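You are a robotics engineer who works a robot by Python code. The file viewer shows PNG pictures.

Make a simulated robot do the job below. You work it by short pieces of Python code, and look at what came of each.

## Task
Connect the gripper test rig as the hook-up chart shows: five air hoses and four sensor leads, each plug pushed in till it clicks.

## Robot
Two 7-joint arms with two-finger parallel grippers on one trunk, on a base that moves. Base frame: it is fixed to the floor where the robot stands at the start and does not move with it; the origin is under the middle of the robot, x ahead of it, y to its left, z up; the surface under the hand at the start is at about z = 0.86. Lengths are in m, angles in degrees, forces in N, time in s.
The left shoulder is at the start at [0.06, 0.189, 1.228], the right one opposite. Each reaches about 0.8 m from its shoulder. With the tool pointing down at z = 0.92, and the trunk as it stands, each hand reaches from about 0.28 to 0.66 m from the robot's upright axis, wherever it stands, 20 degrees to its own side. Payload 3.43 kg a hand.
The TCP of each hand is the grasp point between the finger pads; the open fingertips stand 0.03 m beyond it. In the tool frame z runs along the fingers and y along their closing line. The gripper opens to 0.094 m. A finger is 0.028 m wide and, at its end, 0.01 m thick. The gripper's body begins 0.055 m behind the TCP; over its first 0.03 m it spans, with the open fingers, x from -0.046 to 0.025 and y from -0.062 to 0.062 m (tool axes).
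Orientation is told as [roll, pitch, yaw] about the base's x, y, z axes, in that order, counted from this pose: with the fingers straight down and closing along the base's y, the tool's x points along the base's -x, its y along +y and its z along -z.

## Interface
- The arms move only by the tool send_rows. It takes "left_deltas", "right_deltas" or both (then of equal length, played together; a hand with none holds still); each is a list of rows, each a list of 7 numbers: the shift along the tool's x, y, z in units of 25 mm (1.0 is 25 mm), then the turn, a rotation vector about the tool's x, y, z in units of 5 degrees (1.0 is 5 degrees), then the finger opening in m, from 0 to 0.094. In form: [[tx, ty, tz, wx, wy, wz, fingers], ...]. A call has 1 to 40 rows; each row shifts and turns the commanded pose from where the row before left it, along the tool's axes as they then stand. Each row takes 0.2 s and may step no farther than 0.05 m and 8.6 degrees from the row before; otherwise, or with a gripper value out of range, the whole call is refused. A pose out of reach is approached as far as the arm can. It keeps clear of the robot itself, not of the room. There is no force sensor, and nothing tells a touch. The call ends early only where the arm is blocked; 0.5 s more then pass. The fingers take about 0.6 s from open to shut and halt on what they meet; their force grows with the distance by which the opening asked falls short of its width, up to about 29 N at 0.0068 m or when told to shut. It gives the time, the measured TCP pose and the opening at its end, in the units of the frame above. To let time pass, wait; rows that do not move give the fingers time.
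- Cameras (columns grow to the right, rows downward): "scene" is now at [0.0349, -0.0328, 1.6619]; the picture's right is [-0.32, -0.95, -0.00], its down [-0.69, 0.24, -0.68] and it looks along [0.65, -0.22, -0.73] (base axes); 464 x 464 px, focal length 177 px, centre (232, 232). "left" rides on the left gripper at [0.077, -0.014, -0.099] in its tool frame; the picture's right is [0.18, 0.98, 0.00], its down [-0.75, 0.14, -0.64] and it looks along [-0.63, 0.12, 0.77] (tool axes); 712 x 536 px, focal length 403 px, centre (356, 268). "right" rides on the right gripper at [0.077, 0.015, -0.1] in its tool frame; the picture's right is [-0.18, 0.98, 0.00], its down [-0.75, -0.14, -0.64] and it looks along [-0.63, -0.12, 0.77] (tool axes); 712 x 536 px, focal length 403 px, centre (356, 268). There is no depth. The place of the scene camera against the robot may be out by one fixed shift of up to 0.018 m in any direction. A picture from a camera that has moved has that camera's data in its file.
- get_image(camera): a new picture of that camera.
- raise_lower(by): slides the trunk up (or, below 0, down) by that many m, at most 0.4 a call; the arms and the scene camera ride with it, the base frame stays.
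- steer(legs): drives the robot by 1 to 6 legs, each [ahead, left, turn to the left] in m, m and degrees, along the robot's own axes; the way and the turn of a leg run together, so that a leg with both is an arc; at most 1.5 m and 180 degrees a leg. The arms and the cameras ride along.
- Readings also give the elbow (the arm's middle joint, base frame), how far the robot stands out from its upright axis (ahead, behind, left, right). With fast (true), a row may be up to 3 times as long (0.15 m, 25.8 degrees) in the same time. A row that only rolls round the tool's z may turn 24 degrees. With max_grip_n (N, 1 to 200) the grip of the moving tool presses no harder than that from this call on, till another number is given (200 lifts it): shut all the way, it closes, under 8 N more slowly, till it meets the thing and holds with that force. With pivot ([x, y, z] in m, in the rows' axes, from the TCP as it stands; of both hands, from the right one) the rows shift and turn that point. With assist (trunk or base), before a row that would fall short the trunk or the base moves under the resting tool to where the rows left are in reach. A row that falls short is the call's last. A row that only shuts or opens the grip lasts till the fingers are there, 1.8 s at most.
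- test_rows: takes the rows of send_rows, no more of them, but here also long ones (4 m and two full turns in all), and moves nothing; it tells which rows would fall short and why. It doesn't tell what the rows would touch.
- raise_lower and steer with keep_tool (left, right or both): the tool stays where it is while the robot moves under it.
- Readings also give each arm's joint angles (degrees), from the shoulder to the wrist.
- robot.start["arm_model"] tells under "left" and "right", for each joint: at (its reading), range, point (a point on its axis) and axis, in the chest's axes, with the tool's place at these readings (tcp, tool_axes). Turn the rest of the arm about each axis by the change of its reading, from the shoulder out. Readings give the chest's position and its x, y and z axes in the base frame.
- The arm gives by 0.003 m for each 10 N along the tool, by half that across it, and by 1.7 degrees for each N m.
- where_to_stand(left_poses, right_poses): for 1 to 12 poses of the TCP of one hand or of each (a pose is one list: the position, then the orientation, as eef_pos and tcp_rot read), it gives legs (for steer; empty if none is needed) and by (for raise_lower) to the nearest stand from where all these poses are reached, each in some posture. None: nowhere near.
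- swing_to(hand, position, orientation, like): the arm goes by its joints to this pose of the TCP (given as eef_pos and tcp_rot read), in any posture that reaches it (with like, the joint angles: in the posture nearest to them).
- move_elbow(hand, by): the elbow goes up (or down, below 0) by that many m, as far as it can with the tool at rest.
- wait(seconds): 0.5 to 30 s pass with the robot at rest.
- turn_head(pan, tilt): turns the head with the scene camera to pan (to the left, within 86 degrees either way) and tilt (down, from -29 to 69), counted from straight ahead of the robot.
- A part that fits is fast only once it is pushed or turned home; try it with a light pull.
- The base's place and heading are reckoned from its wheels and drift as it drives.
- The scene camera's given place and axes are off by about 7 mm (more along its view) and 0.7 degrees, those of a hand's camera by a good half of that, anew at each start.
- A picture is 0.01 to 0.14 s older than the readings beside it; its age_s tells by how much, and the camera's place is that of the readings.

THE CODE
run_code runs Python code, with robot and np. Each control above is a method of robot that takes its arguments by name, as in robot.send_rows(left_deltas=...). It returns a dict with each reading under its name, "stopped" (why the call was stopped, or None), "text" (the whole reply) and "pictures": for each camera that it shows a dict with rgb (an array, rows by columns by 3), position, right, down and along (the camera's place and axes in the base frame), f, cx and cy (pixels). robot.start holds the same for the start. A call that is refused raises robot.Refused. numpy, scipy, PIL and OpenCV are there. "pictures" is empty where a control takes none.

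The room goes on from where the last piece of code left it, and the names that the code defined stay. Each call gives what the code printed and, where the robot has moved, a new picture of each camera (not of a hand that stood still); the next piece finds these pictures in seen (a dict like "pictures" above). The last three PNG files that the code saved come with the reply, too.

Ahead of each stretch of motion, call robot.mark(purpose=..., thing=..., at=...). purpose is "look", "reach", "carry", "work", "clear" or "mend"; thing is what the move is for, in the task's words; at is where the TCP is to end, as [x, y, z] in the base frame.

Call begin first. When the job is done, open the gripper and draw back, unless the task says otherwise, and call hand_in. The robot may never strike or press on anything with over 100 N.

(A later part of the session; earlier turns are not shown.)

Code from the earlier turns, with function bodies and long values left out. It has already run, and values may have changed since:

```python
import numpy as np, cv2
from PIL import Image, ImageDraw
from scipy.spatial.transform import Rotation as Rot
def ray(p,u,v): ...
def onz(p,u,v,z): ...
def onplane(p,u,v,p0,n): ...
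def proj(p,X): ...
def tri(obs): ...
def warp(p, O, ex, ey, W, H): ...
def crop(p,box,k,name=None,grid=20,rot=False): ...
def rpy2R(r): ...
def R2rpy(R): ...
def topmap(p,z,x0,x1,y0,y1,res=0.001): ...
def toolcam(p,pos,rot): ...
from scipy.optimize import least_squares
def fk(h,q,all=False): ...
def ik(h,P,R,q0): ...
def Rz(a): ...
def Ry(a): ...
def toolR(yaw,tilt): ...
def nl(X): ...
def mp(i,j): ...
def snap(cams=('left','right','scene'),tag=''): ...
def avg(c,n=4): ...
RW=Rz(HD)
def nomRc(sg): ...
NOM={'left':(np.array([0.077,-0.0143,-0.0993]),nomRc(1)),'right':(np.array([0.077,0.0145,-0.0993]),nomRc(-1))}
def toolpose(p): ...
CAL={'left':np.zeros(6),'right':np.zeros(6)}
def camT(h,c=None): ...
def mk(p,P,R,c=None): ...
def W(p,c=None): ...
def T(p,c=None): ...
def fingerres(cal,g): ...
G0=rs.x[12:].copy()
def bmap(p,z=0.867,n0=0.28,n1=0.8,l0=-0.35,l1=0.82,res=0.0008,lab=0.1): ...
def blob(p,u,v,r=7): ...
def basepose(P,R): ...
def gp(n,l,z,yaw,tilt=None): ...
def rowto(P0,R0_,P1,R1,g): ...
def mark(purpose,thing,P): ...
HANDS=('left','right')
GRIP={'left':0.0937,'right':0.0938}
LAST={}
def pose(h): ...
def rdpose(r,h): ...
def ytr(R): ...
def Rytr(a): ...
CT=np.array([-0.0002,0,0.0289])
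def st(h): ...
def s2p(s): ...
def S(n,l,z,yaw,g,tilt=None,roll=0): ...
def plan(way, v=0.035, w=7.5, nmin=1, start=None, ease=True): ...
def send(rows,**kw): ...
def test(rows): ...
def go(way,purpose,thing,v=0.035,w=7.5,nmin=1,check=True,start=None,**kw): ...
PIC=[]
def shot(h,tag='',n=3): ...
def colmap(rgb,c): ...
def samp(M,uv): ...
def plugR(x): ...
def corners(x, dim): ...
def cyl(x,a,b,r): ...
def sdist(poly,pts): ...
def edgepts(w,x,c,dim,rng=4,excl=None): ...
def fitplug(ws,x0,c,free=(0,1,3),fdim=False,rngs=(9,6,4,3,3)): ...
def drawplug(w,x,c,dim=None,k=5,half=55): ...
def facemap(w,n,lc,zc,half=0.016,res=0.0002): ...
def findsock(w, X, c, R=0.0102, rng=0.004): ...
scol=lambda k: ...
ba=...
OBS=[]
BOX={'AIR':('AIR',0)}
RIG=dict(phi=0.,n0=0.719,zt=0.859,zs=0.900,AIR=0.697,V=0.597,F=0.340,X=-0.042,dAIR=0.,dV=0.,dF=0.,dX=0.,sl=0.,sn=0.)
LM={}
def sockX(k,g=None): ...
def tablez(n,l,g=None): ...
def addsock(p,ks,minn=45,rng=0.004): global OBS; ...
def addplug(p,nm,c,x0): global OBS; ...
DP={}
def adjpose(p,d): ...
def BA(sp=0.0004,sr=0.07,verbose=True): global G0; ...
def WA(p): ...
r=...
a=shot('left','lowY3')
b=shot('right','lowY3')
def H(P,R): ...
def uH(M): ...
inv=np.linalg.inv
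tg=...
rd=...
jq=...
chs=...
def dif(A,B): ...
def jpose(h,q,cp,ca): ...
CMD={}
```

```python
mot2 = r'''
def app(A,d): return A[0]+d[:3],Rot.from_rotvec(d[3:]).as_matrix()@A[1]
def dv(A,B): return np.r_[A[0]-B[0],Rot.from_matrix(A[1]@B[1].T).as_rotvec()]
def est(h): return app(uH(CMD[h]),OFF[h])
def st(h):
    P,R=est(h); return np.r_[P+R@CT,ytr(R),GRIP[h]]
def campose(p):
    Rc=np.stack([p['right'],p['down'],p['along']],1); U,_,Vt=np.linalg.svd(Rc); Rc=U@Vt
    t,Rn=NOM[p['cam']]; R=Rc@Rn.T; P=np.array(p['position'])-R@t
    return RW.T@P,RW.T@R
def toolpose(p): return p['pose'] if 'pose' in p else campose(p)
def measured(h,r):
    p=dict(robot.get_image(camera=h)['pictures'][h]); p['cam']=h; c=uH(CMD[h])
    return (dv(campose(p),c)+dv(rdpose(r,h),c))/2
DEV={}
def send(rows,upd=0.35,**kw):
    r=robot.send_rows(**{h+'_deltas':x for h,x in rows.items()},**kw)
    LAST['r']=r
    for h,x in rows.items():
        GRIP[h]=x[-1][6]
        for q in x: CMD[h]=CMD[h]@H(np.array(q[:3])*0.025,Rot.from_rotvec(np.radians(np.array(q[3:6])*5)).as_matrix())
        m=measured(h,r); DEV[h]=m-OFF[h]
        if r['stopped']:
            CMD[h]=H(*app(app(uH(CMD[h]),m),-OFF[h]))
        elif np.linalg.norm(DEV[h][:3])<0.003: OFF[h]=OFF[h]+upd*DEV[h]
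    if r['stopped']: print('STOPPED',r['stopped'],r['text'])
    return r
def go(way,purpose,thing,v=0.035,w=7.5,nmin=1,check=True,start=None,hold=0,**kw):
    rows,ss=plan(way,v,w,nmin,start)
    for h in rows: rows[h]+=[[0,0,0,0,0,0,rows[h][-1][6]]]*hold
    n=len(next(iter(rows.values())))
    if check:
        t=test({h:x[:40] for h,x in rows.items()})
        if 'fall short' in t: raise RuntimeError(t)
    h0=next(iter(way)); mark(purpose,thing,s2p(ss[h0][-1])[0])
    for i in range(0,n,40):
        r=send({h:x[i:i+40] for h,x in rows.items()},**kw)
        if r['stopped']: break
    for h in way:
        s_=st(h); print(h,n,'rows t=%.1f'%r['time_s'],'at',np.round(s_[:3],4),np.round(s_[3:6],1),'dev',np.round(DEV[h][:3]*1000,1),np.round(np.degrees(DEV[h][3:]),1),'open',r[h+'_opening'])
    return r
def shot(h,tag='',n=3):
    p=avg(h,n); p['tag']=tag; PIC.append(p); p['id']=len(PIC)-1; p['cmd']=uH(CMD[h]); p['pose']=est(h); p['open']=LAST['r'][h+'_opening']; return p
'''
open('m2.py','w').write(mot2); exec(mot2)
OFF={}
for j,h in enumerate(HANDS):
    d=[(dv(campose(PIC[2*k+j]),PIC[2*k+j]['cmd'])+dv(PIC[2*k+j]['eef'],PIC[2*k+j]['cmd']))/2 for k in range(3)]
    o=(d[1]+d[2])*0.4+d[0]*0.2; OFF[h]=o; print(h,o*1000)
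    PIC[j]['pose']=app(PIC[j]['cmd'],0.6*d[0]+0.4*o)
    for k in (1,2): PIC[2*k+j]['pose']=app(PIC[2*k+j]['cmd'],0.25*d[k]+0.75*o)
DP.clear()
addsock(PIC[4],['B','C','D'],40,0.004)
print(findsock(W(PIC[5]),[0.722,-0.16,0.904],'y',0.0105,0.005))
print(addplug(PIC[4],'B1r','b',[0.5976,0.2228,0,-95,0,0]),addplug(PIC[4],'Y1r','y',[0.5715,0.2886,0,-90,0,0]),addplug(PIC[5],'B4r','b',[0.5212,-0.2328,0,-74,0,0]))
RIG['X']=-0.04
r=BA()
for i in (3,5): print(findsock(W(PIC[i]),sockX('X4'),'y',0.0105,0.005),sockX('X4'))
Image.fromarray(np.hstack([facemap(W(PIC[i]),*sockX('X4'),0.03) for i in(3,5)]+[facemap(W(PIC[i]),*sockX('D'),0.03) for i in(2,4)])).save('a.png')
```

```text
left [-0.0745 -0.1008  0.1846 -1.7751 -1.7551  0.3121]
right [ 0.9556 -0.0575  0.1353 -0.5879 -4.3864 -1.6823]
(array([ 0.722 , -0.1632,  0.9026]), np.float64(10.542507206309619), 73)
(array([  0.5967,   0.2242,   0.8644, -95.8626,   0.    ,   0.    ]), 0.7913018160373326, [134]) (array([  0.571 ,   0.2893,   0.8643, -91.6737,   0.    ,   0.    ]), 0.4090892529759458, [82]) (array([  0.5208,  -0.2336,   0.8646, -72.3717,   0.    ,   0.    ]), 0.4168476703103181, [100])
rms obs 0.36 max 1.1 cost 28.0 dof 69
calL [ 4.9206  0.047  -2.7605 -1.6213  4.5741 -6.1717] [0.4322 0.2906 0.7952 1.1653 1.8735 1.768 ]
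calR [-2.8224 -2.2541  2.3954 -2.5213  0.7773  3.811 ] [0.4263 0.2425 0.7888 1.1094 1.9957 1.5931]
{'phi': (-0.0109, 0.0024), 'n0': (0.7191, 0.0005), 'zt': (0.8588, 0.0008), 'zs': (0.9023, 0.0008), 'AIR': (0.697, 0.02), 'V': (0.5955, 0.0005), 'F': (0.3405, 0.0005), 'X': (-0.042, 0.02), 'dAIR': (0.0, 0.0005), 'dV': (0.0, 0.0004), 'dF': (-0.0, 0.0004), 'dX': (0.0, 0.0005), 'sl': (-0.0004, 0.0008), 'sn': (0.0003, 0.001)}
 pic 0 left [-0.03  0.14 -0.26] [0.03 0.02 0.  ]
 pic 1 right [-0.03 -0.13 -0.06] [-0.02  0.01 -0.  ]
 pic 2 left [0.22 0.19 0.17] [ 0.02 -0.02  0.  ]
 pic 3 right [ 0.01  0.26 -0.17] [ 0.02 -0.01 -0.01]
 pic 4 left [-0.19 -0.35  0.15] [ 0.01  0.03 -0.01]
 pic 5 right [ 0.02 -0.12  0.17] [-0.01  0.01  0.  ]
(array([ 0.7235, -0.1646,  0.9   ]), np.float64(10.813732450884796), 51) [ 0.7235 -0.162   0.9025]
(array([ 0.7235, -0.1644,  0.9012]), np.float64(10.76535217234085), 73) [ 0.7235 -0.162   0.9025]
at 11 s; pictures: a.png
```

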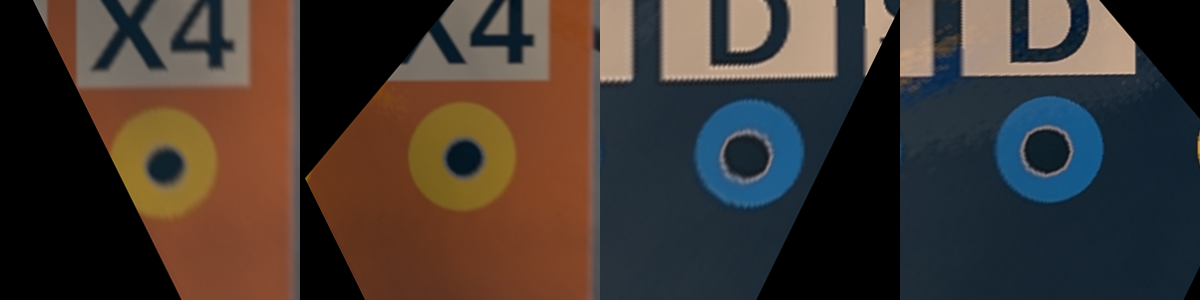

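```python
addsock(PIC[3],['X4'],45,0.005);addsock(PIC[5],['X4'],45,0.005); r=BA()
print(LM)
def rel(p,X):
    # a point measured in the refined picture pose, told in the running estimate
    Pa,Ra=adjpose(p,DP.get(p['id'],np.zeros(6))); P,R=app(p['cmd'],OFF[p['cam']])
    return P+R@(Ra.T@(np.array(X)-Pa))
tl=rel(PIC[4],np.r_[LM['Y3l'],tablez(*LM['Y3l'])+0.0065]); tr=rel(PIC[5],np.r_[LM['Y3r'],tablez(*LM['Y3r'])+0.0065]); print(tl,tr,st('left'),st('right'))
r=go({'left':[S(tl[0]+0.001,tl[1],tl[2],88,0.024)],'right':[S(*tr,-88.3,0.024)]},'reach','sensor lead plugs',v=0.01)
def grip(gs,purpose='reach',thing='plug',n=1,**kw):
    h0=next(iter(gs)); mark(purpose,thing,est(h0)[0])
    r=send({h:[[0,0,0,0,0,0,g]]*n for h,g in gs.items()},upd=0.15,**kw)
    print('grip',{h:(r[h+'_opening'],np.round(DEV[h][:3]*1000,1)) for h in gs},r['time_s']); return r
r=grip({'left':0,'right':0},thing='sensor lead plugs')
a=shot('left','gripY3');b=shot('right','gripY3')
Image.fromarray(np.hstack([np.array(crop(p,(270,130,440,300),4)) for p in(a,b)])).save('a.png')
```

```text
rms obs 0.42 max 1.0 cost 31.9 dof 73
calL [ 5.0168  0.1684 -2.7163 -1.2522  3.8991 -5.2214] [0.4283 0.2603 0.7941 1.1204 1.8321 1.4481]
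calR [-2.7219 -2.3084  2.4338 -2.6797  0.0089  3.5576] [0.4222 0.2358 0.7877 1.085  1.9567 1.5799]
{'phi': (-0.0089, 0.0015), 'n0': (0.7188, 0.0004), 'zt': (0.8589, 0.0008), 'zs': (0.9025, 0.0008), 'AIR': (0.697, 0.02), 'V': (0.5953, 0.0005), 'F': (0.3403, 0.0005), 'X': (-0.0427, 0.0007), 'dAIR': (-0.0, 0.0005), 'dV': (0.0, 0.0004), 'dF': (0.0001, 0.0004), 'dX': (-0.0002, 0.0005), 'sl': (-0.0005, 0.0008), 'sn': (0.0003, 0.001)}
 pic 0 left [-0.03  0.15 -0.29] [ 0.04  0.01 -0.02]
 pic 1 right [-0.04 -0.13 -0.07] [-0.02  0.02 -0.  ]
 pic 2 left [0.16 0.17 0.16] [ 0.02 -0.01  0.  ]
 pic 3 right [ 0.04  0.14 -0.09] [ 0.03 -0.03 -0.04]
 pic 4 left [-0.25 -0.34  0.19] [ 0.    0.02 -0.01]
 pic 5 right [ 0.11 -0.01  0.09] [-0.03  0.04  0.03]
{'Y3l': array([0.6374, 0.2491]), 'B1r': array([0.5967, 0.2227]), 'Y1r': array([0.5708, 0.2882]), 'Y3r': array([ 0.6454, -0.1922]), 'B4r': array([ 0.5216, -0.2327])}
[0.6378 0.2495 0.8651] [ 0.6453 -0.1922  0.8654] [ 0.638   0.2494  0.8871 88.3638 19.9073  0.1635  0.024 ] [  0.6448  -0.193    0.8863 -88.3557  20.0384  -0.0819   0.024 ]
left 4 rows t=12.2 at [0.639  0.2493 0.8654] [87.9 20.   0.1] dev [ 0.7 -0.5  1. ] [-0.1  0.2 -0.1] open 0.0238
right 4 rows t=12.2 at [ 0.6453 -0.192   0.8656] [-88.3  20.1  -0.1] dev [0.3 0.7 0.5] [-0.2  0.2 -0.1] open 0.0247
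grip {'left': (0.0127, array([ 0.6, -0.4,  0.8])), 'right': (0.0129, array([0.5, 0.2, 0.2]))} 12.8
at 13 s; pictures: scene, right, left, a.png
```

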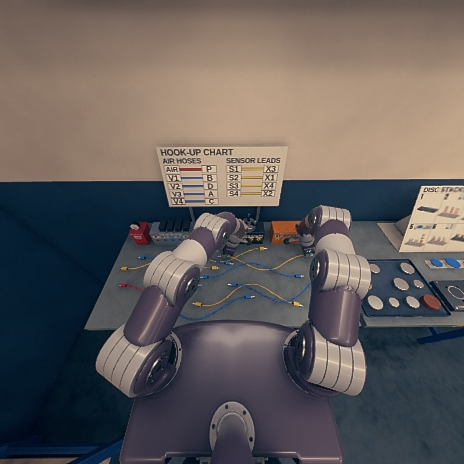

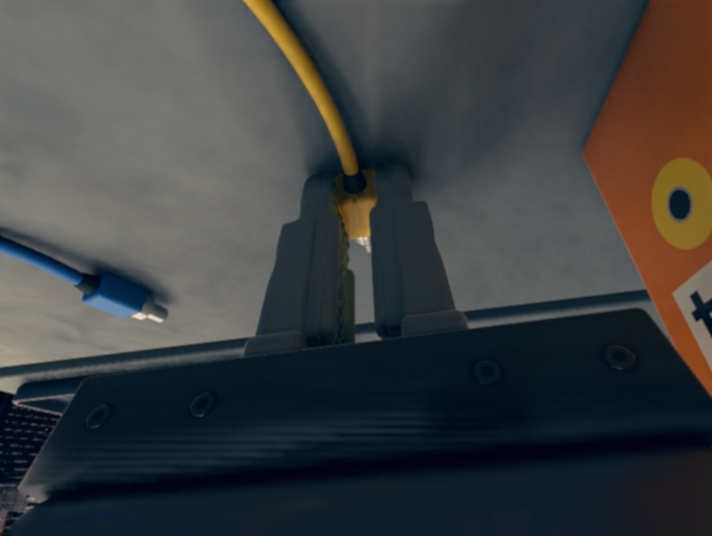

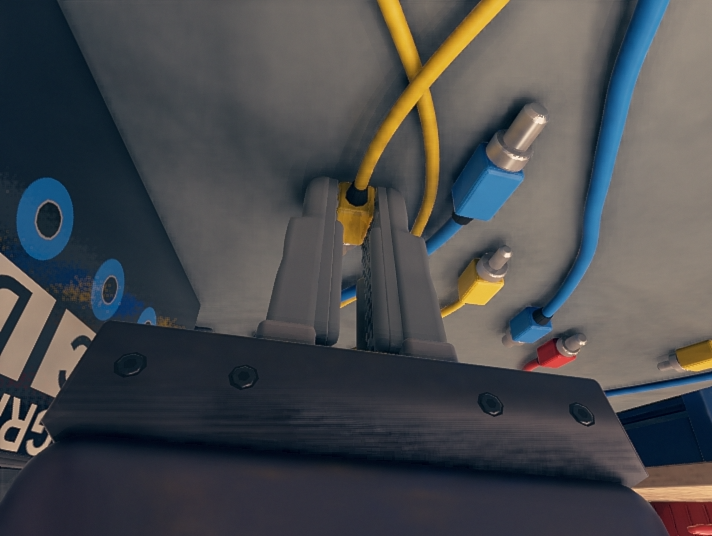

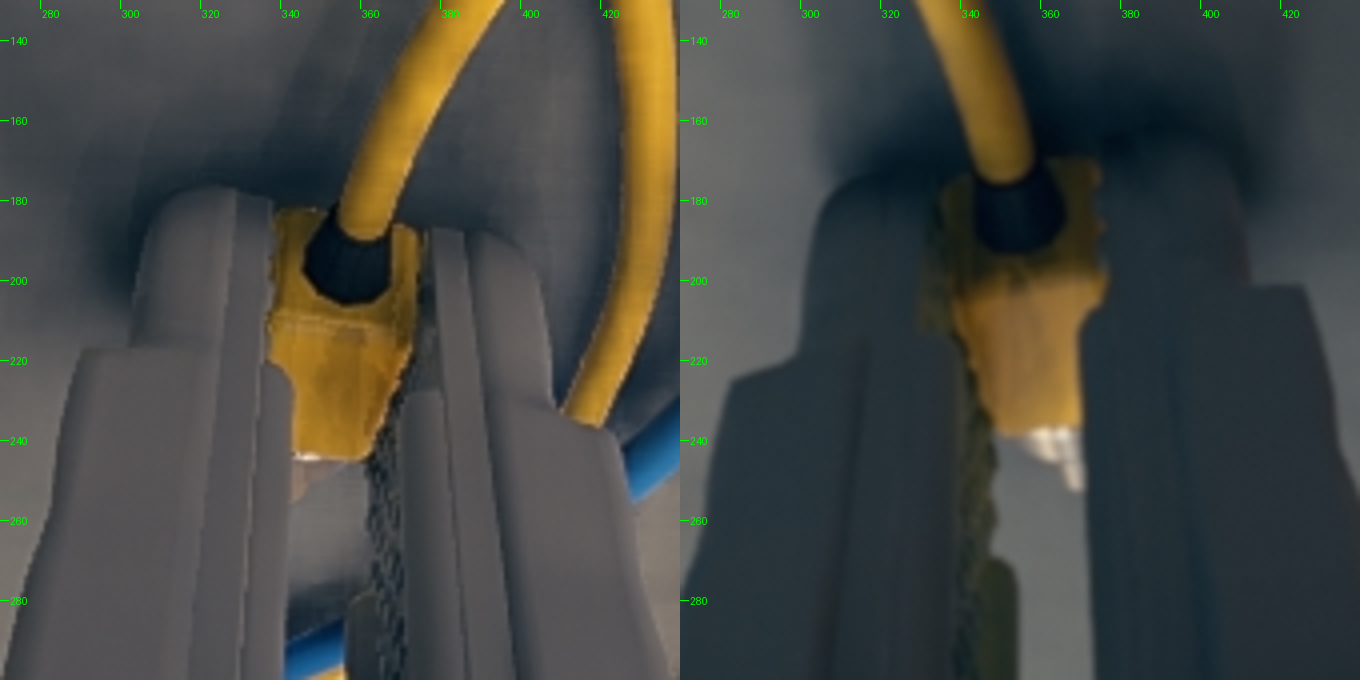

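```python
from scipy.interpolate import splprep,splev
def clen(px):
    P=np.array([[0.8-j*0.0008,0.82-i*0.0008] for i,j in px]); tck,_=splprep(P.T,s=0); q=np.array(splev(np.linspace(0,1,300),tck)).T
    return np.linalg.norm(np.diff(q,axis=0),axis=1).sum(),np.linalg.norm(P[0]-P[-1])
print('Y3',clen([(716,184),(770,189),(820,213),(860,240),(920,272),(975,282),(1020,279),(1080,250),(1140,212),(1200,184),(1270,173)]))
print('B2',clen([(612,328),(660,329),(720,314),(790,273),(860,238),(900,232),(960,248),(1015,281),(1080,313),(1130,324),(1170,323)]))
print('B3',clen([(308,483),(360,484),(420,502),(490,536),(580,563),(650,547),(720,507),(790,463),(863,447)]))
def inhand_model(dx=0,dz=0,pitch=0):
    # plug pose in a level frame at the nominal grip point
    return np.array([dx,0,dz,0,pitch,0.])
def LV(p): return mk(p,*s2p(S(0,0,0,0,0)))
def showhand(ps,cs,xs=None,name='a.png'):
    Image.fromarray(np.hstack([drawplug(LV(p),inhand_model(*(xs[i] if xs else ())),cs[i],k=6,half=55) for i,p in enumerate(ps)])).save(name)
showhand([a,b],'yy')
for p,ks in((a,['C','D']),(b,['X4'])): addsock(p,ks,45,0.003)
r=BA()
```

```text
Y3 (np.float64(0.4829341137468448), np.float64(0.4432873560118764))
B2 (np.float64(0.48109096928762435), np.float64(0.44641792078723724))
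B3 (np.float64(0.47917906082420464), np.float64(0.44493307361894324))
rms obs 0.41 max 1.0 cost 34.2 dof 79
calL [ 5.0842  0.1433 -2.7588 -1.2823  3.7869 -5.3171] [0.4085 0.2558 0.7897 1.1052 1.6673 1.4136]
calR [-2.6624 -2.2844  2.4008 -2.5783 -0.145   3.6297] [0.4056 0.2349 0.7837 1.0809 1.8344 1.5794]
{'phi': (-0.0089, 0.0015), 'n0': (0.7188, 0.0004), 'zt': (0.8588, 0.0007), 'zs': (0.9024, 0.0007), 'AIR': (0.697, 0.02), 'V': (0.5954, 0.0005), 'F': (0.3403, 0.0005), 'X': (-0.0428, 0.0006), 'dAIR': (0.0, 0.0005), 'dV': (0.0, 0.0004), 'dF': (0.0001, 0.0004), 'dX': (-0.0002, 0.0005), 'sl': (-0.0008, 0.0008), 'sn': (0.0003, 0.001)}
 pic 2 left [0.1  0.21 0.1 ] [ 0.02 -0.01  0.  ]
 pic 3 right [ 0.03  0.07 -0.04] [ 0.03 -0.03 -0.05]
 pic 4 left [-0.31 -0.29  0.11] [-0.    0.03 -0.01]
 pic 5 right [ 0.08 -0.09  0.14] [-0.03  0.03  0.03]
 pic 6 left [ 0.16 -0.08  0.33] [ 0.01 -0.01 -0.  ]
 pic 7 right [ 0.03  0.16 -0.22] [-0.    0.01  0.01]
at 13 s; pictures: a.png
```

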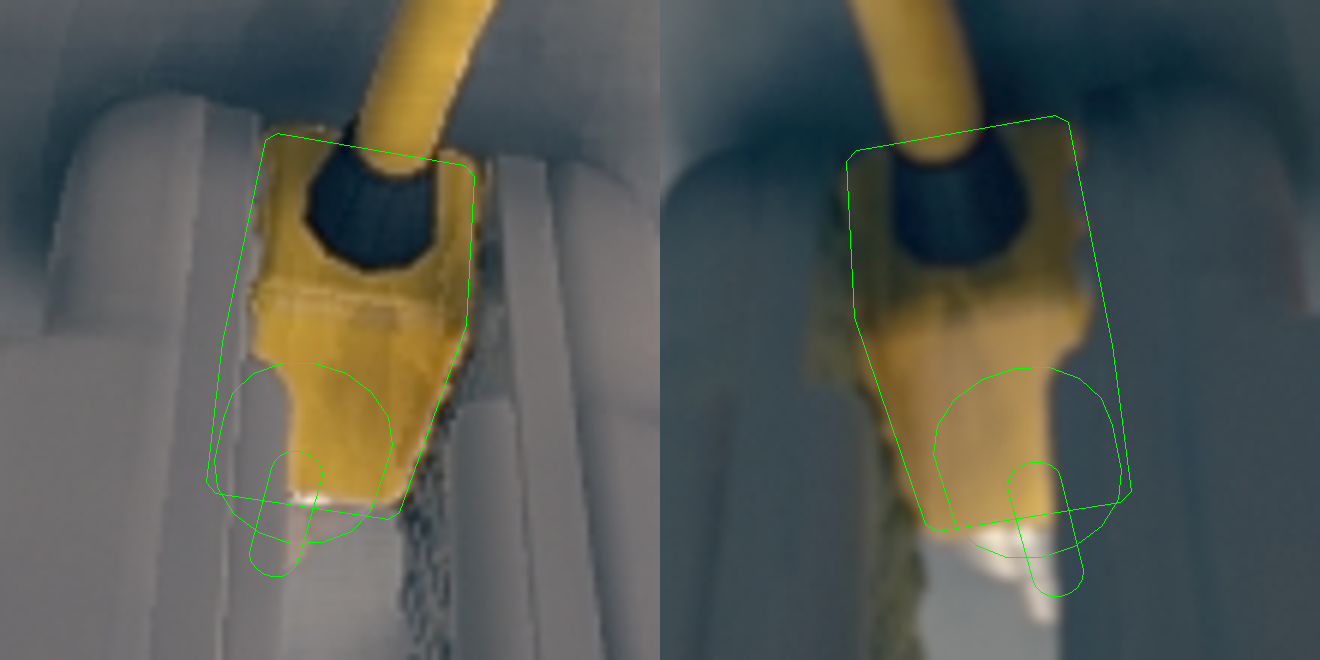

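```python
r=go({'left':[S(0.641,0.263,0.885,88,0),S(0.645,0.262,0.96,78,0)],'right':[S(0.647,-0.206,0.885,-88,0),S(0.647,-0.205,0.96,-78,0)]},'carry','sensor lead',v=[0.012,0.025])
a=shot('left','liftY3');b=shot('right','liftY3')
def scn(box=(100,205,370,335),k=5,name='b.png'):
    p=avg('scene',4); crop(p,box,k,name,grid=0); return p
sc=scn()
```

```text
left 7 rows t=14.7 at [0.6448 0.2616 0.9598] [78. 20. -0.] dev [-0.6 -0.6 -0.6] [ 0.1 -0.1  0. ] open 0.0127
right 7 rows t=14.7 at [ 0.6476 -0.2055  0.9599] [-77.9  19.9   0. ] dev [ 0.8 -1.1 -0.3] [0.2 0.  0.2] open 0.0129
at 15 s; pictures: scene, right, left, b.png
```

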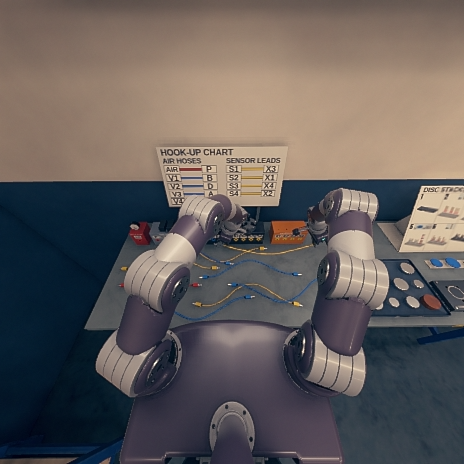

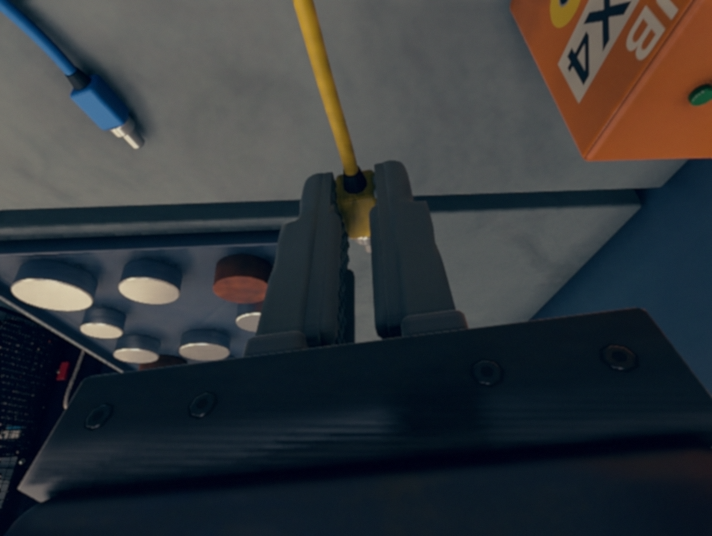

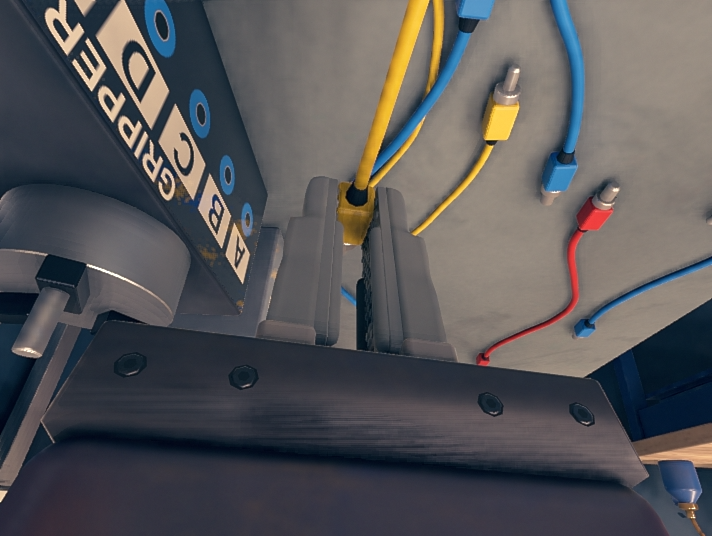

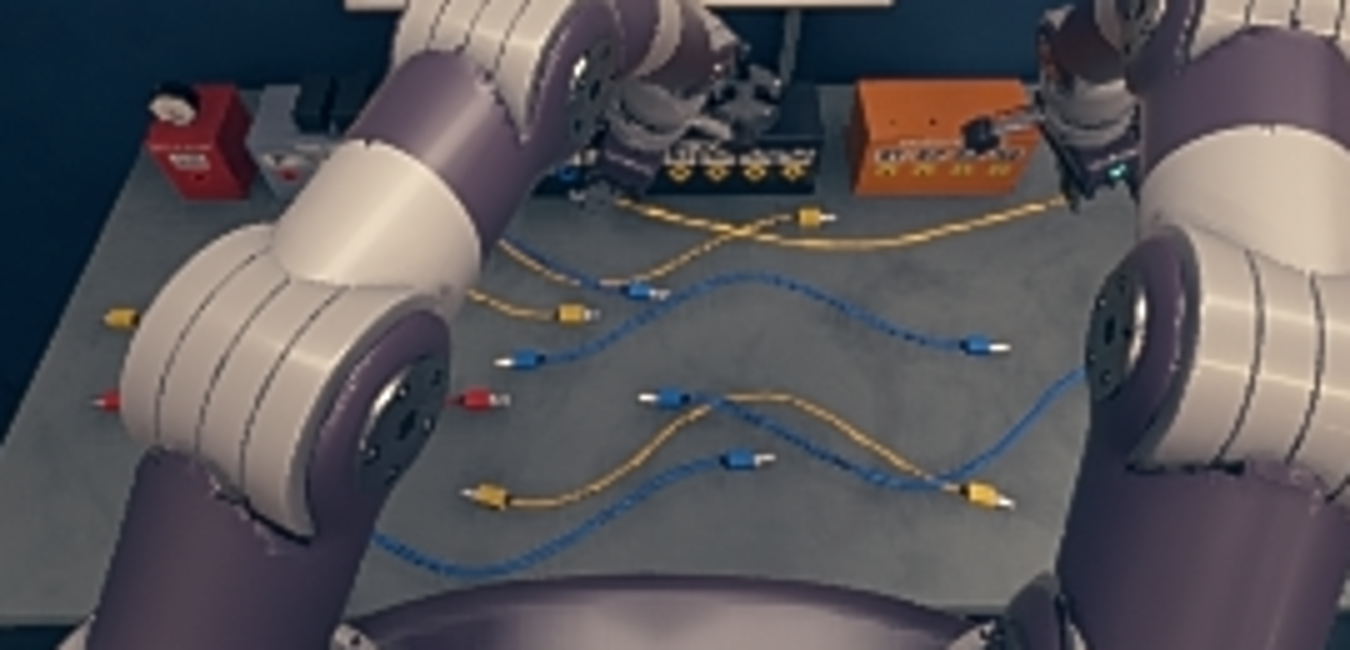

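```python
def ryaw(): return float(np.degrees(-RIG['phi']))
def front(k,d,dz=0,dl=0,g=0):
    # d: gap from the pin tip to the face
    X=sockX(k); a=np.radians(ryaw()); f=np.array([np.cos(a),np.sin(a),0])
    return S(*(X-f*(0.027+d)+[0,dl,dz]),ryaw(),g)
r=go({'left':[S(0.64,0.16,0.96,30,0),front('S3',0.025,0.028)],'right':[S(0.645,-0.18,0.96,-30,0),front('X4',0.025,0.028)]},'carry','sensor lead to S3 and X4')
a=shot('left','preS3');b=shot('right','preX4'); sc=scn()
```

```text
left 12 rows t=17.9 at [0.668  0.1003 0.9305] [ 0.5 20.  -0. ] dev [-0.7  1.1  0.5] [-0.1 -0.   0. ] open 0.0127
right 12 rows t=17.9 at [ 0.67   -0.1629  0.9308] [ 0.5 19.9  0.1] dev [-0.5  0.9  0.2] [0.3 0.3 0. ] open 0.0129
at 18 s; pictures: scene, right, left, b.png
```

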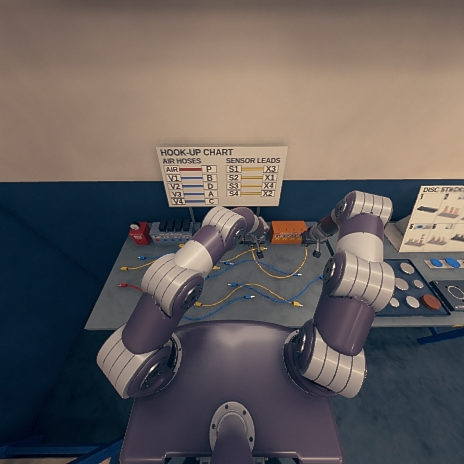

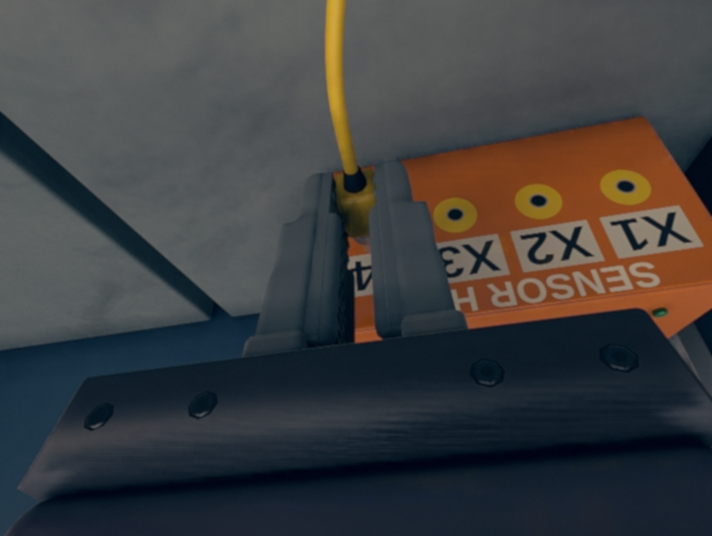

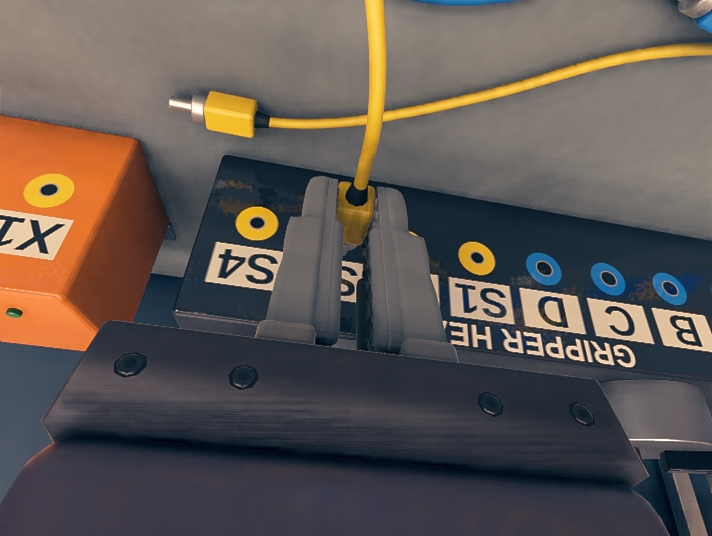

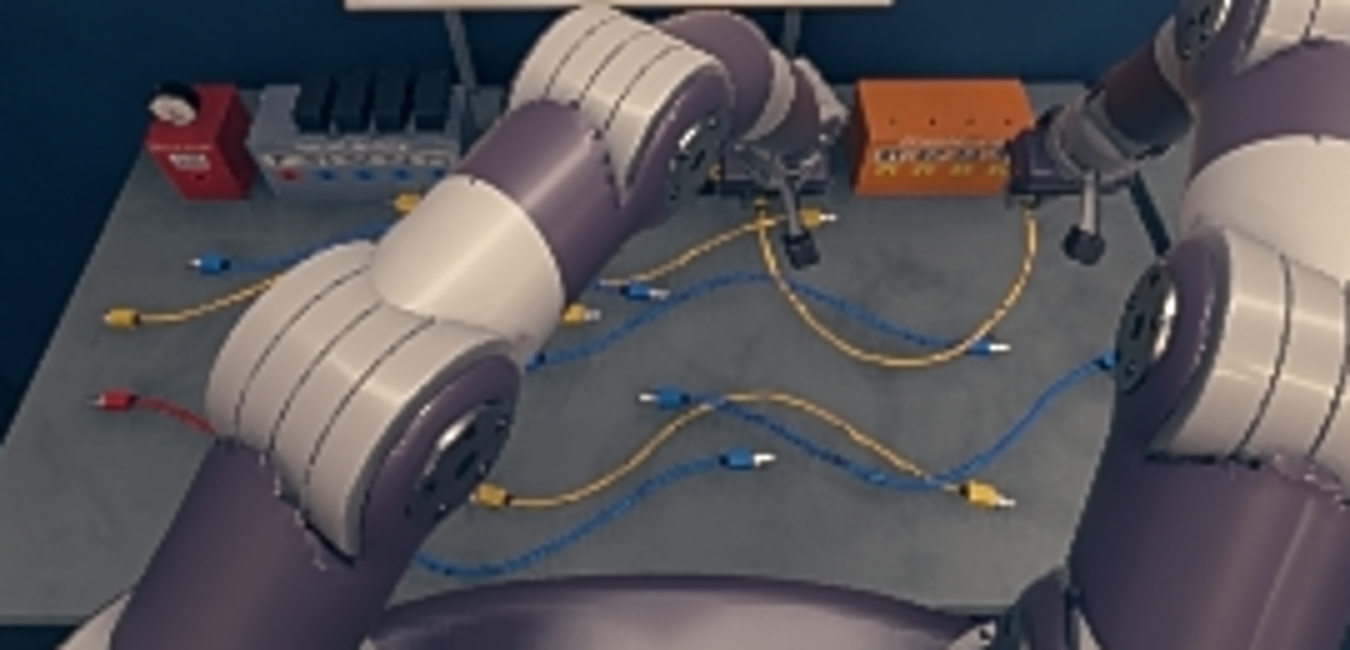

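```python
addsock(a,['X1','S4','S1','D','C','B']); addsock(b,['X1','X2','X3']); r=BA()
def sync(p):
    # take the pose refined from the picture as the running estimate
    OFF[p['cam']]=dv(adjpose(p,DP.get(p['id'],np.zeros(6))),p['cmd'])
sync(a);sync(b)
r=go({'left':[front('S3',0.006)],'right':[front('X4',0.006)]},'carry','sensor lead to S3 and X4',v=0.015)
a=shot('left','atS3');b=shot('right','atX4')
def drawsock(im,w,k,b,kk,col=(255,0,255)):
    d=ImageDraw.Draw(im); t=np.linspace(0,2*np.pi,40)
    for R in (0.0105,0.0035 if scol(k)=='y' else 0.0048):
        uv=(proj(w,sockX(k)+R*np.stack([0*t,np.cos(t),np.sin(t)],1))-b[:2])*kk; d.line([tuple(q) for q in uv],fill=col)
def showat(ps,ks,name='a.png'):
    out=[]
    for p,k in zip(ps,ks):
        w=LV(p); cu=proj(w,np.zeros(3)); half=60; bb=(int(cu[0])-half,int(cu[1])-half)
        im=Image.fromarray(drawplug(w,inhand_model(),scol(k),k=6,half=half)); drawsock(im,WA(p),k,np.array(bb),6); out.append(np.array(im))
    Image.fromarray(np.hstack(out)).save(name)
showat([a,b],['S3','X4'])
```

```text
rms obs 0.48 max 1.4 cost 52.8 dof 97
calL [ 5.9238  0.2485 -4.2956  0.0495  3.0578 -4.8224] [0.327  0.2176 0.629  0.9512 1.6009 1.121 ]
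calR [-1.801  -2.4286  0.8689 -3.8221 -1.1323  2.2634] [0.3208 0.2065 0.6284 0.9733 1.7197 1.3373]
{'phi': (-0.0086, 0.0011), 'n0': (0.7188, 0.0004), 'zt': (0.86, 0.0007), 'zs': (0.9039, 0.0006), 'AIR': (0.697, 0.02), 'V': (0.5943, 0.0004), 'F': (0.3389, 0.0002), 'X': (-0.0413, 0.0003), 'dAIR': (-0.0, 0.0005), 'dV': (-0.0001, 0.0004), 'dF': (0.0001, 0.0003), 'dX': (0.0, 0.0004), 'sl': (-0.0005, 0.0007), 'sn': (0.0004, 0.001)}
 pic 4 left [-0.41 -0.39  0.24] [-0.01  0.02  0.01]
 pic 5 right [ 0.13 -0.07  0.17] [-0.03  0.04  0.03]
 pic 6 left [ 0.14 -0.08  0.44] [ 0.01 -0.02  0.01]
 pic 7 right [ 0.07  0.18 -0.18] [-0.    0.01  0.01]
 pic 10 left [-0.05  0.41 -0.29] [-0.09  0.01  0.02]
 pic 11 right [-0.14  0.17 -0.1 ] [ 0.03  0.01 -0.01]
left 4 rows t=19.2 at [0.6872 0.099  0.904 ] [ 0.5 20.  -0. ] dev [0.2 0.9 0.2] [-0.1 -0.   0. ] open 0.0127
right 4 rows t=19.2 at [ 0.6893 -0.1613  0.9047] [ 0.5 20.  -0.1] dev [0.1 1.1 1.8] [-0.2 -0.1 -0.1] open 0.0129
at 19 s; pictures: scene, right, left, a.png
```

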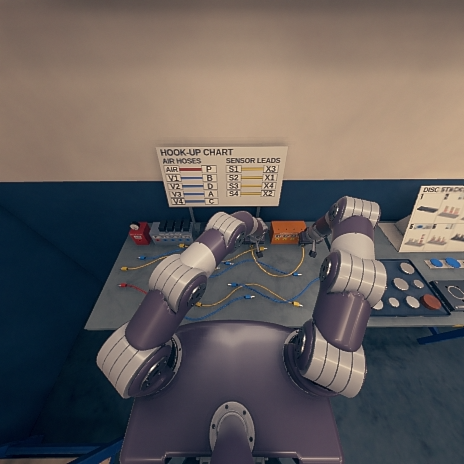

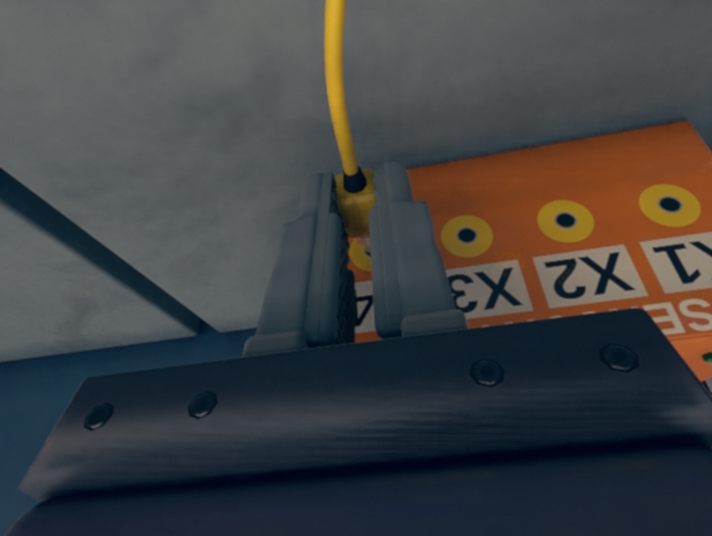

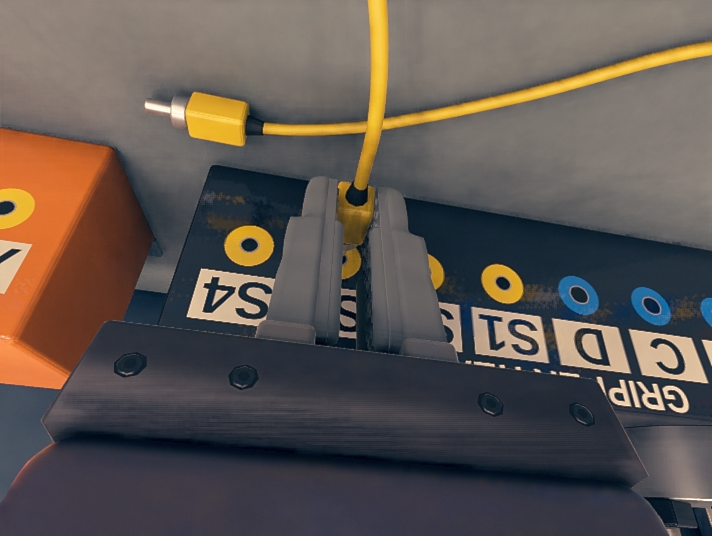

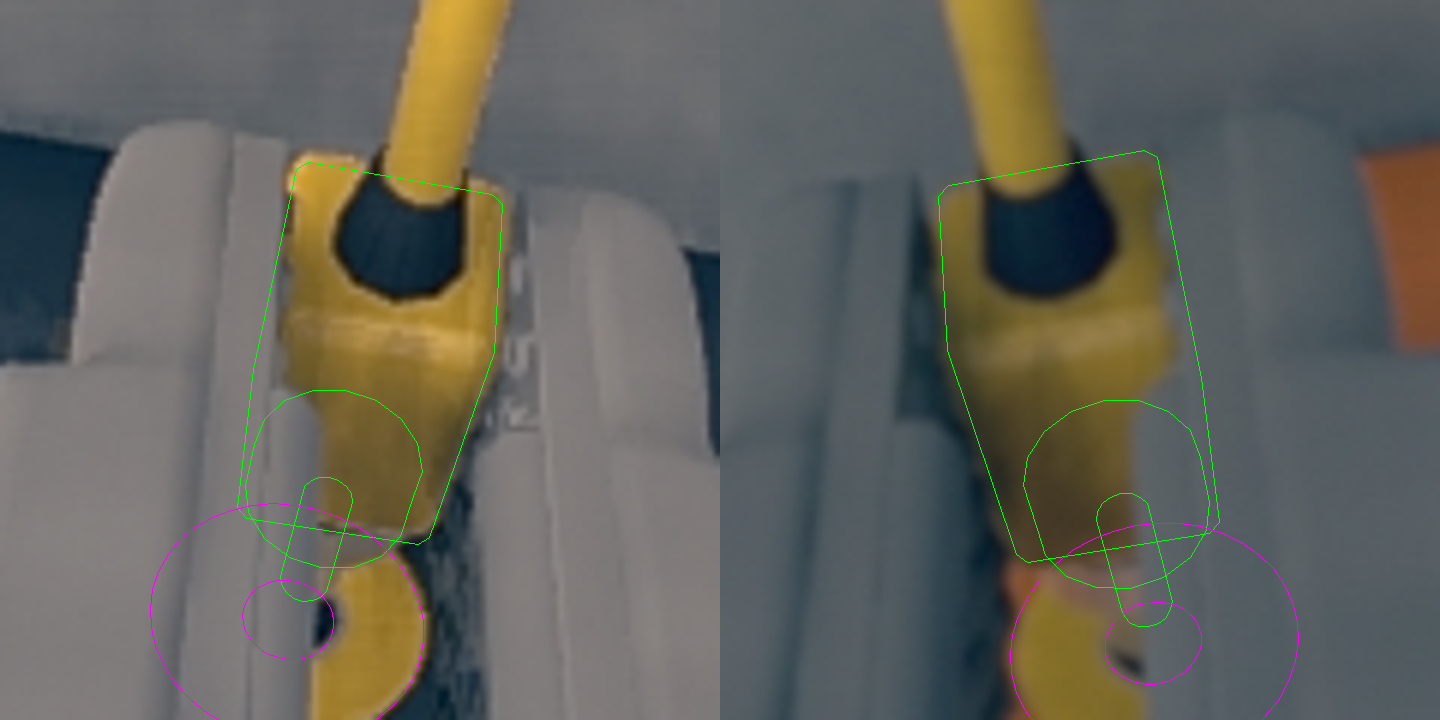

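```python
addsock(a,['S4','S1','D','C']); addsock(b,['X1','X2','X3'])
print(addplug(PIC[10],'Y2r','y',[0.69,0.04,0,-88,0,0])); x,e,ne=addplug(a,'Y2r','y',[0.69,0.04,0,-88,0,0]); print(x,e,ne)
r=BA()
x=fitplug([WA(a)],x,'y')[0]
def enh(p,box,k,gam=0.7):
    im=np.array(Image.fromarray(p['rgb']).crop(box)).astype(float); im=(im/np.percentile(im,99.5)).clip(0,1)**gam*255
    return Image.fromarray(im.astype(np.uint8)).resize(((box[2]-box[0])*k,(box[3]-box[1])*k),Image.BICUBIC)
Image.fromarray(drawplug(WA(a),x,'y',k=7,half=80)).save('a.png')
Image.fromarray(np.hstack([np.array(enh(p,(335,160,385,275),7)) for p in (PIC[6],PIC[12],PIC[7],PIC[9],PIC[13])])).save('b.png')
for p in (a,b):
    w=LV(p); print({k:proj(w,np.array(v)).round(1) for k,v in dict(rb=[-0.011,0,-0.0065],rt=[-0.011,0,0.0065],ft=[0.011,0,0.0065],collar=[0.016,0,0.0058],tip=[0.027,0,0.0018]).items()})
```

```text
(array([  0.687 ,   0.0397,   0.8666, -90.5777,   0.    ,   0.    ]), 0.41823354190376705, [108])
[  0.6864   0.0405   0.8666 -90.4672   0.       0.    ] 0.3747033451353303 [127]
rms obs 0.44 max 1.4 cost 55.9 dof 113
calL [ 5.9619  0.258  -4.3396  0.1173  2.9247 -4.9913] [0.3204 0.2034 0.6201 0.8996 1.5741 1.0503]
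calR [-1.7486 -2.4682  0.8045 -3.9521 -1.0991  1.9919] [0.3153 0.1912 0.6202 0.9299 1.6945 1.246 ]
{'phi': (-0.0085, 0.001), 'n0': (0.7188, 0.0004), 'zt': (0.86, 0.0007), 'zs': (0.9039, 0.0006), 'AIR': (0.697, 0.02), 'V': (0.5943, 0.0004), 'F': (0.3389, 0.0002), 'X': (-0.0412, 0.0002), 'dAIR': (-0.0, 0.0005), 'dV': (-0.0001, 0.0004), 'dF': (0.0001, 0.0003), 'dX': (0.0, 0.0004), 'sl': (-0.0004, 0.0007), 'sn': (0.0004, 0.001)}
 pic 6 left [ 0.15 -0.06  0.41] [ 0.01 -0.01  0.01]
 pic 7 right [ 0.07  0.22 -0.24] [-0.    0.01  0.01]
 pic 10 left [ 0.05  0.45 -0.4 ] [-0.07  0.01  0.01]
 pic 11 right [-0.12  0.26 -0.12] [ 0.04  0.01 -0.01]
 pic 12 left [-0.08 -0.06  0.31] [-0.02 -0.    0.02]
 pic 13 right [-0.06 -0.31  0.06] [ 0. -0.  0.]
{'rb': array([357.1, 184.5]), 'rt': array([354.8, 212.1]), 'ft': array([345.2, 245.5]), 'collar': array([343.4, 250.6]), 'tip': array([340.4, 256.1])}
{'rb': array([354.1, 169.7]), 'rt': array([356.7, 198.6]), 'ft': array([366.6, 235.4]), 'collar': array([368.4, 241.1]), 'tip': array([371.5, 247.5])}
at 19 s; pictures: a.png, b.png
```

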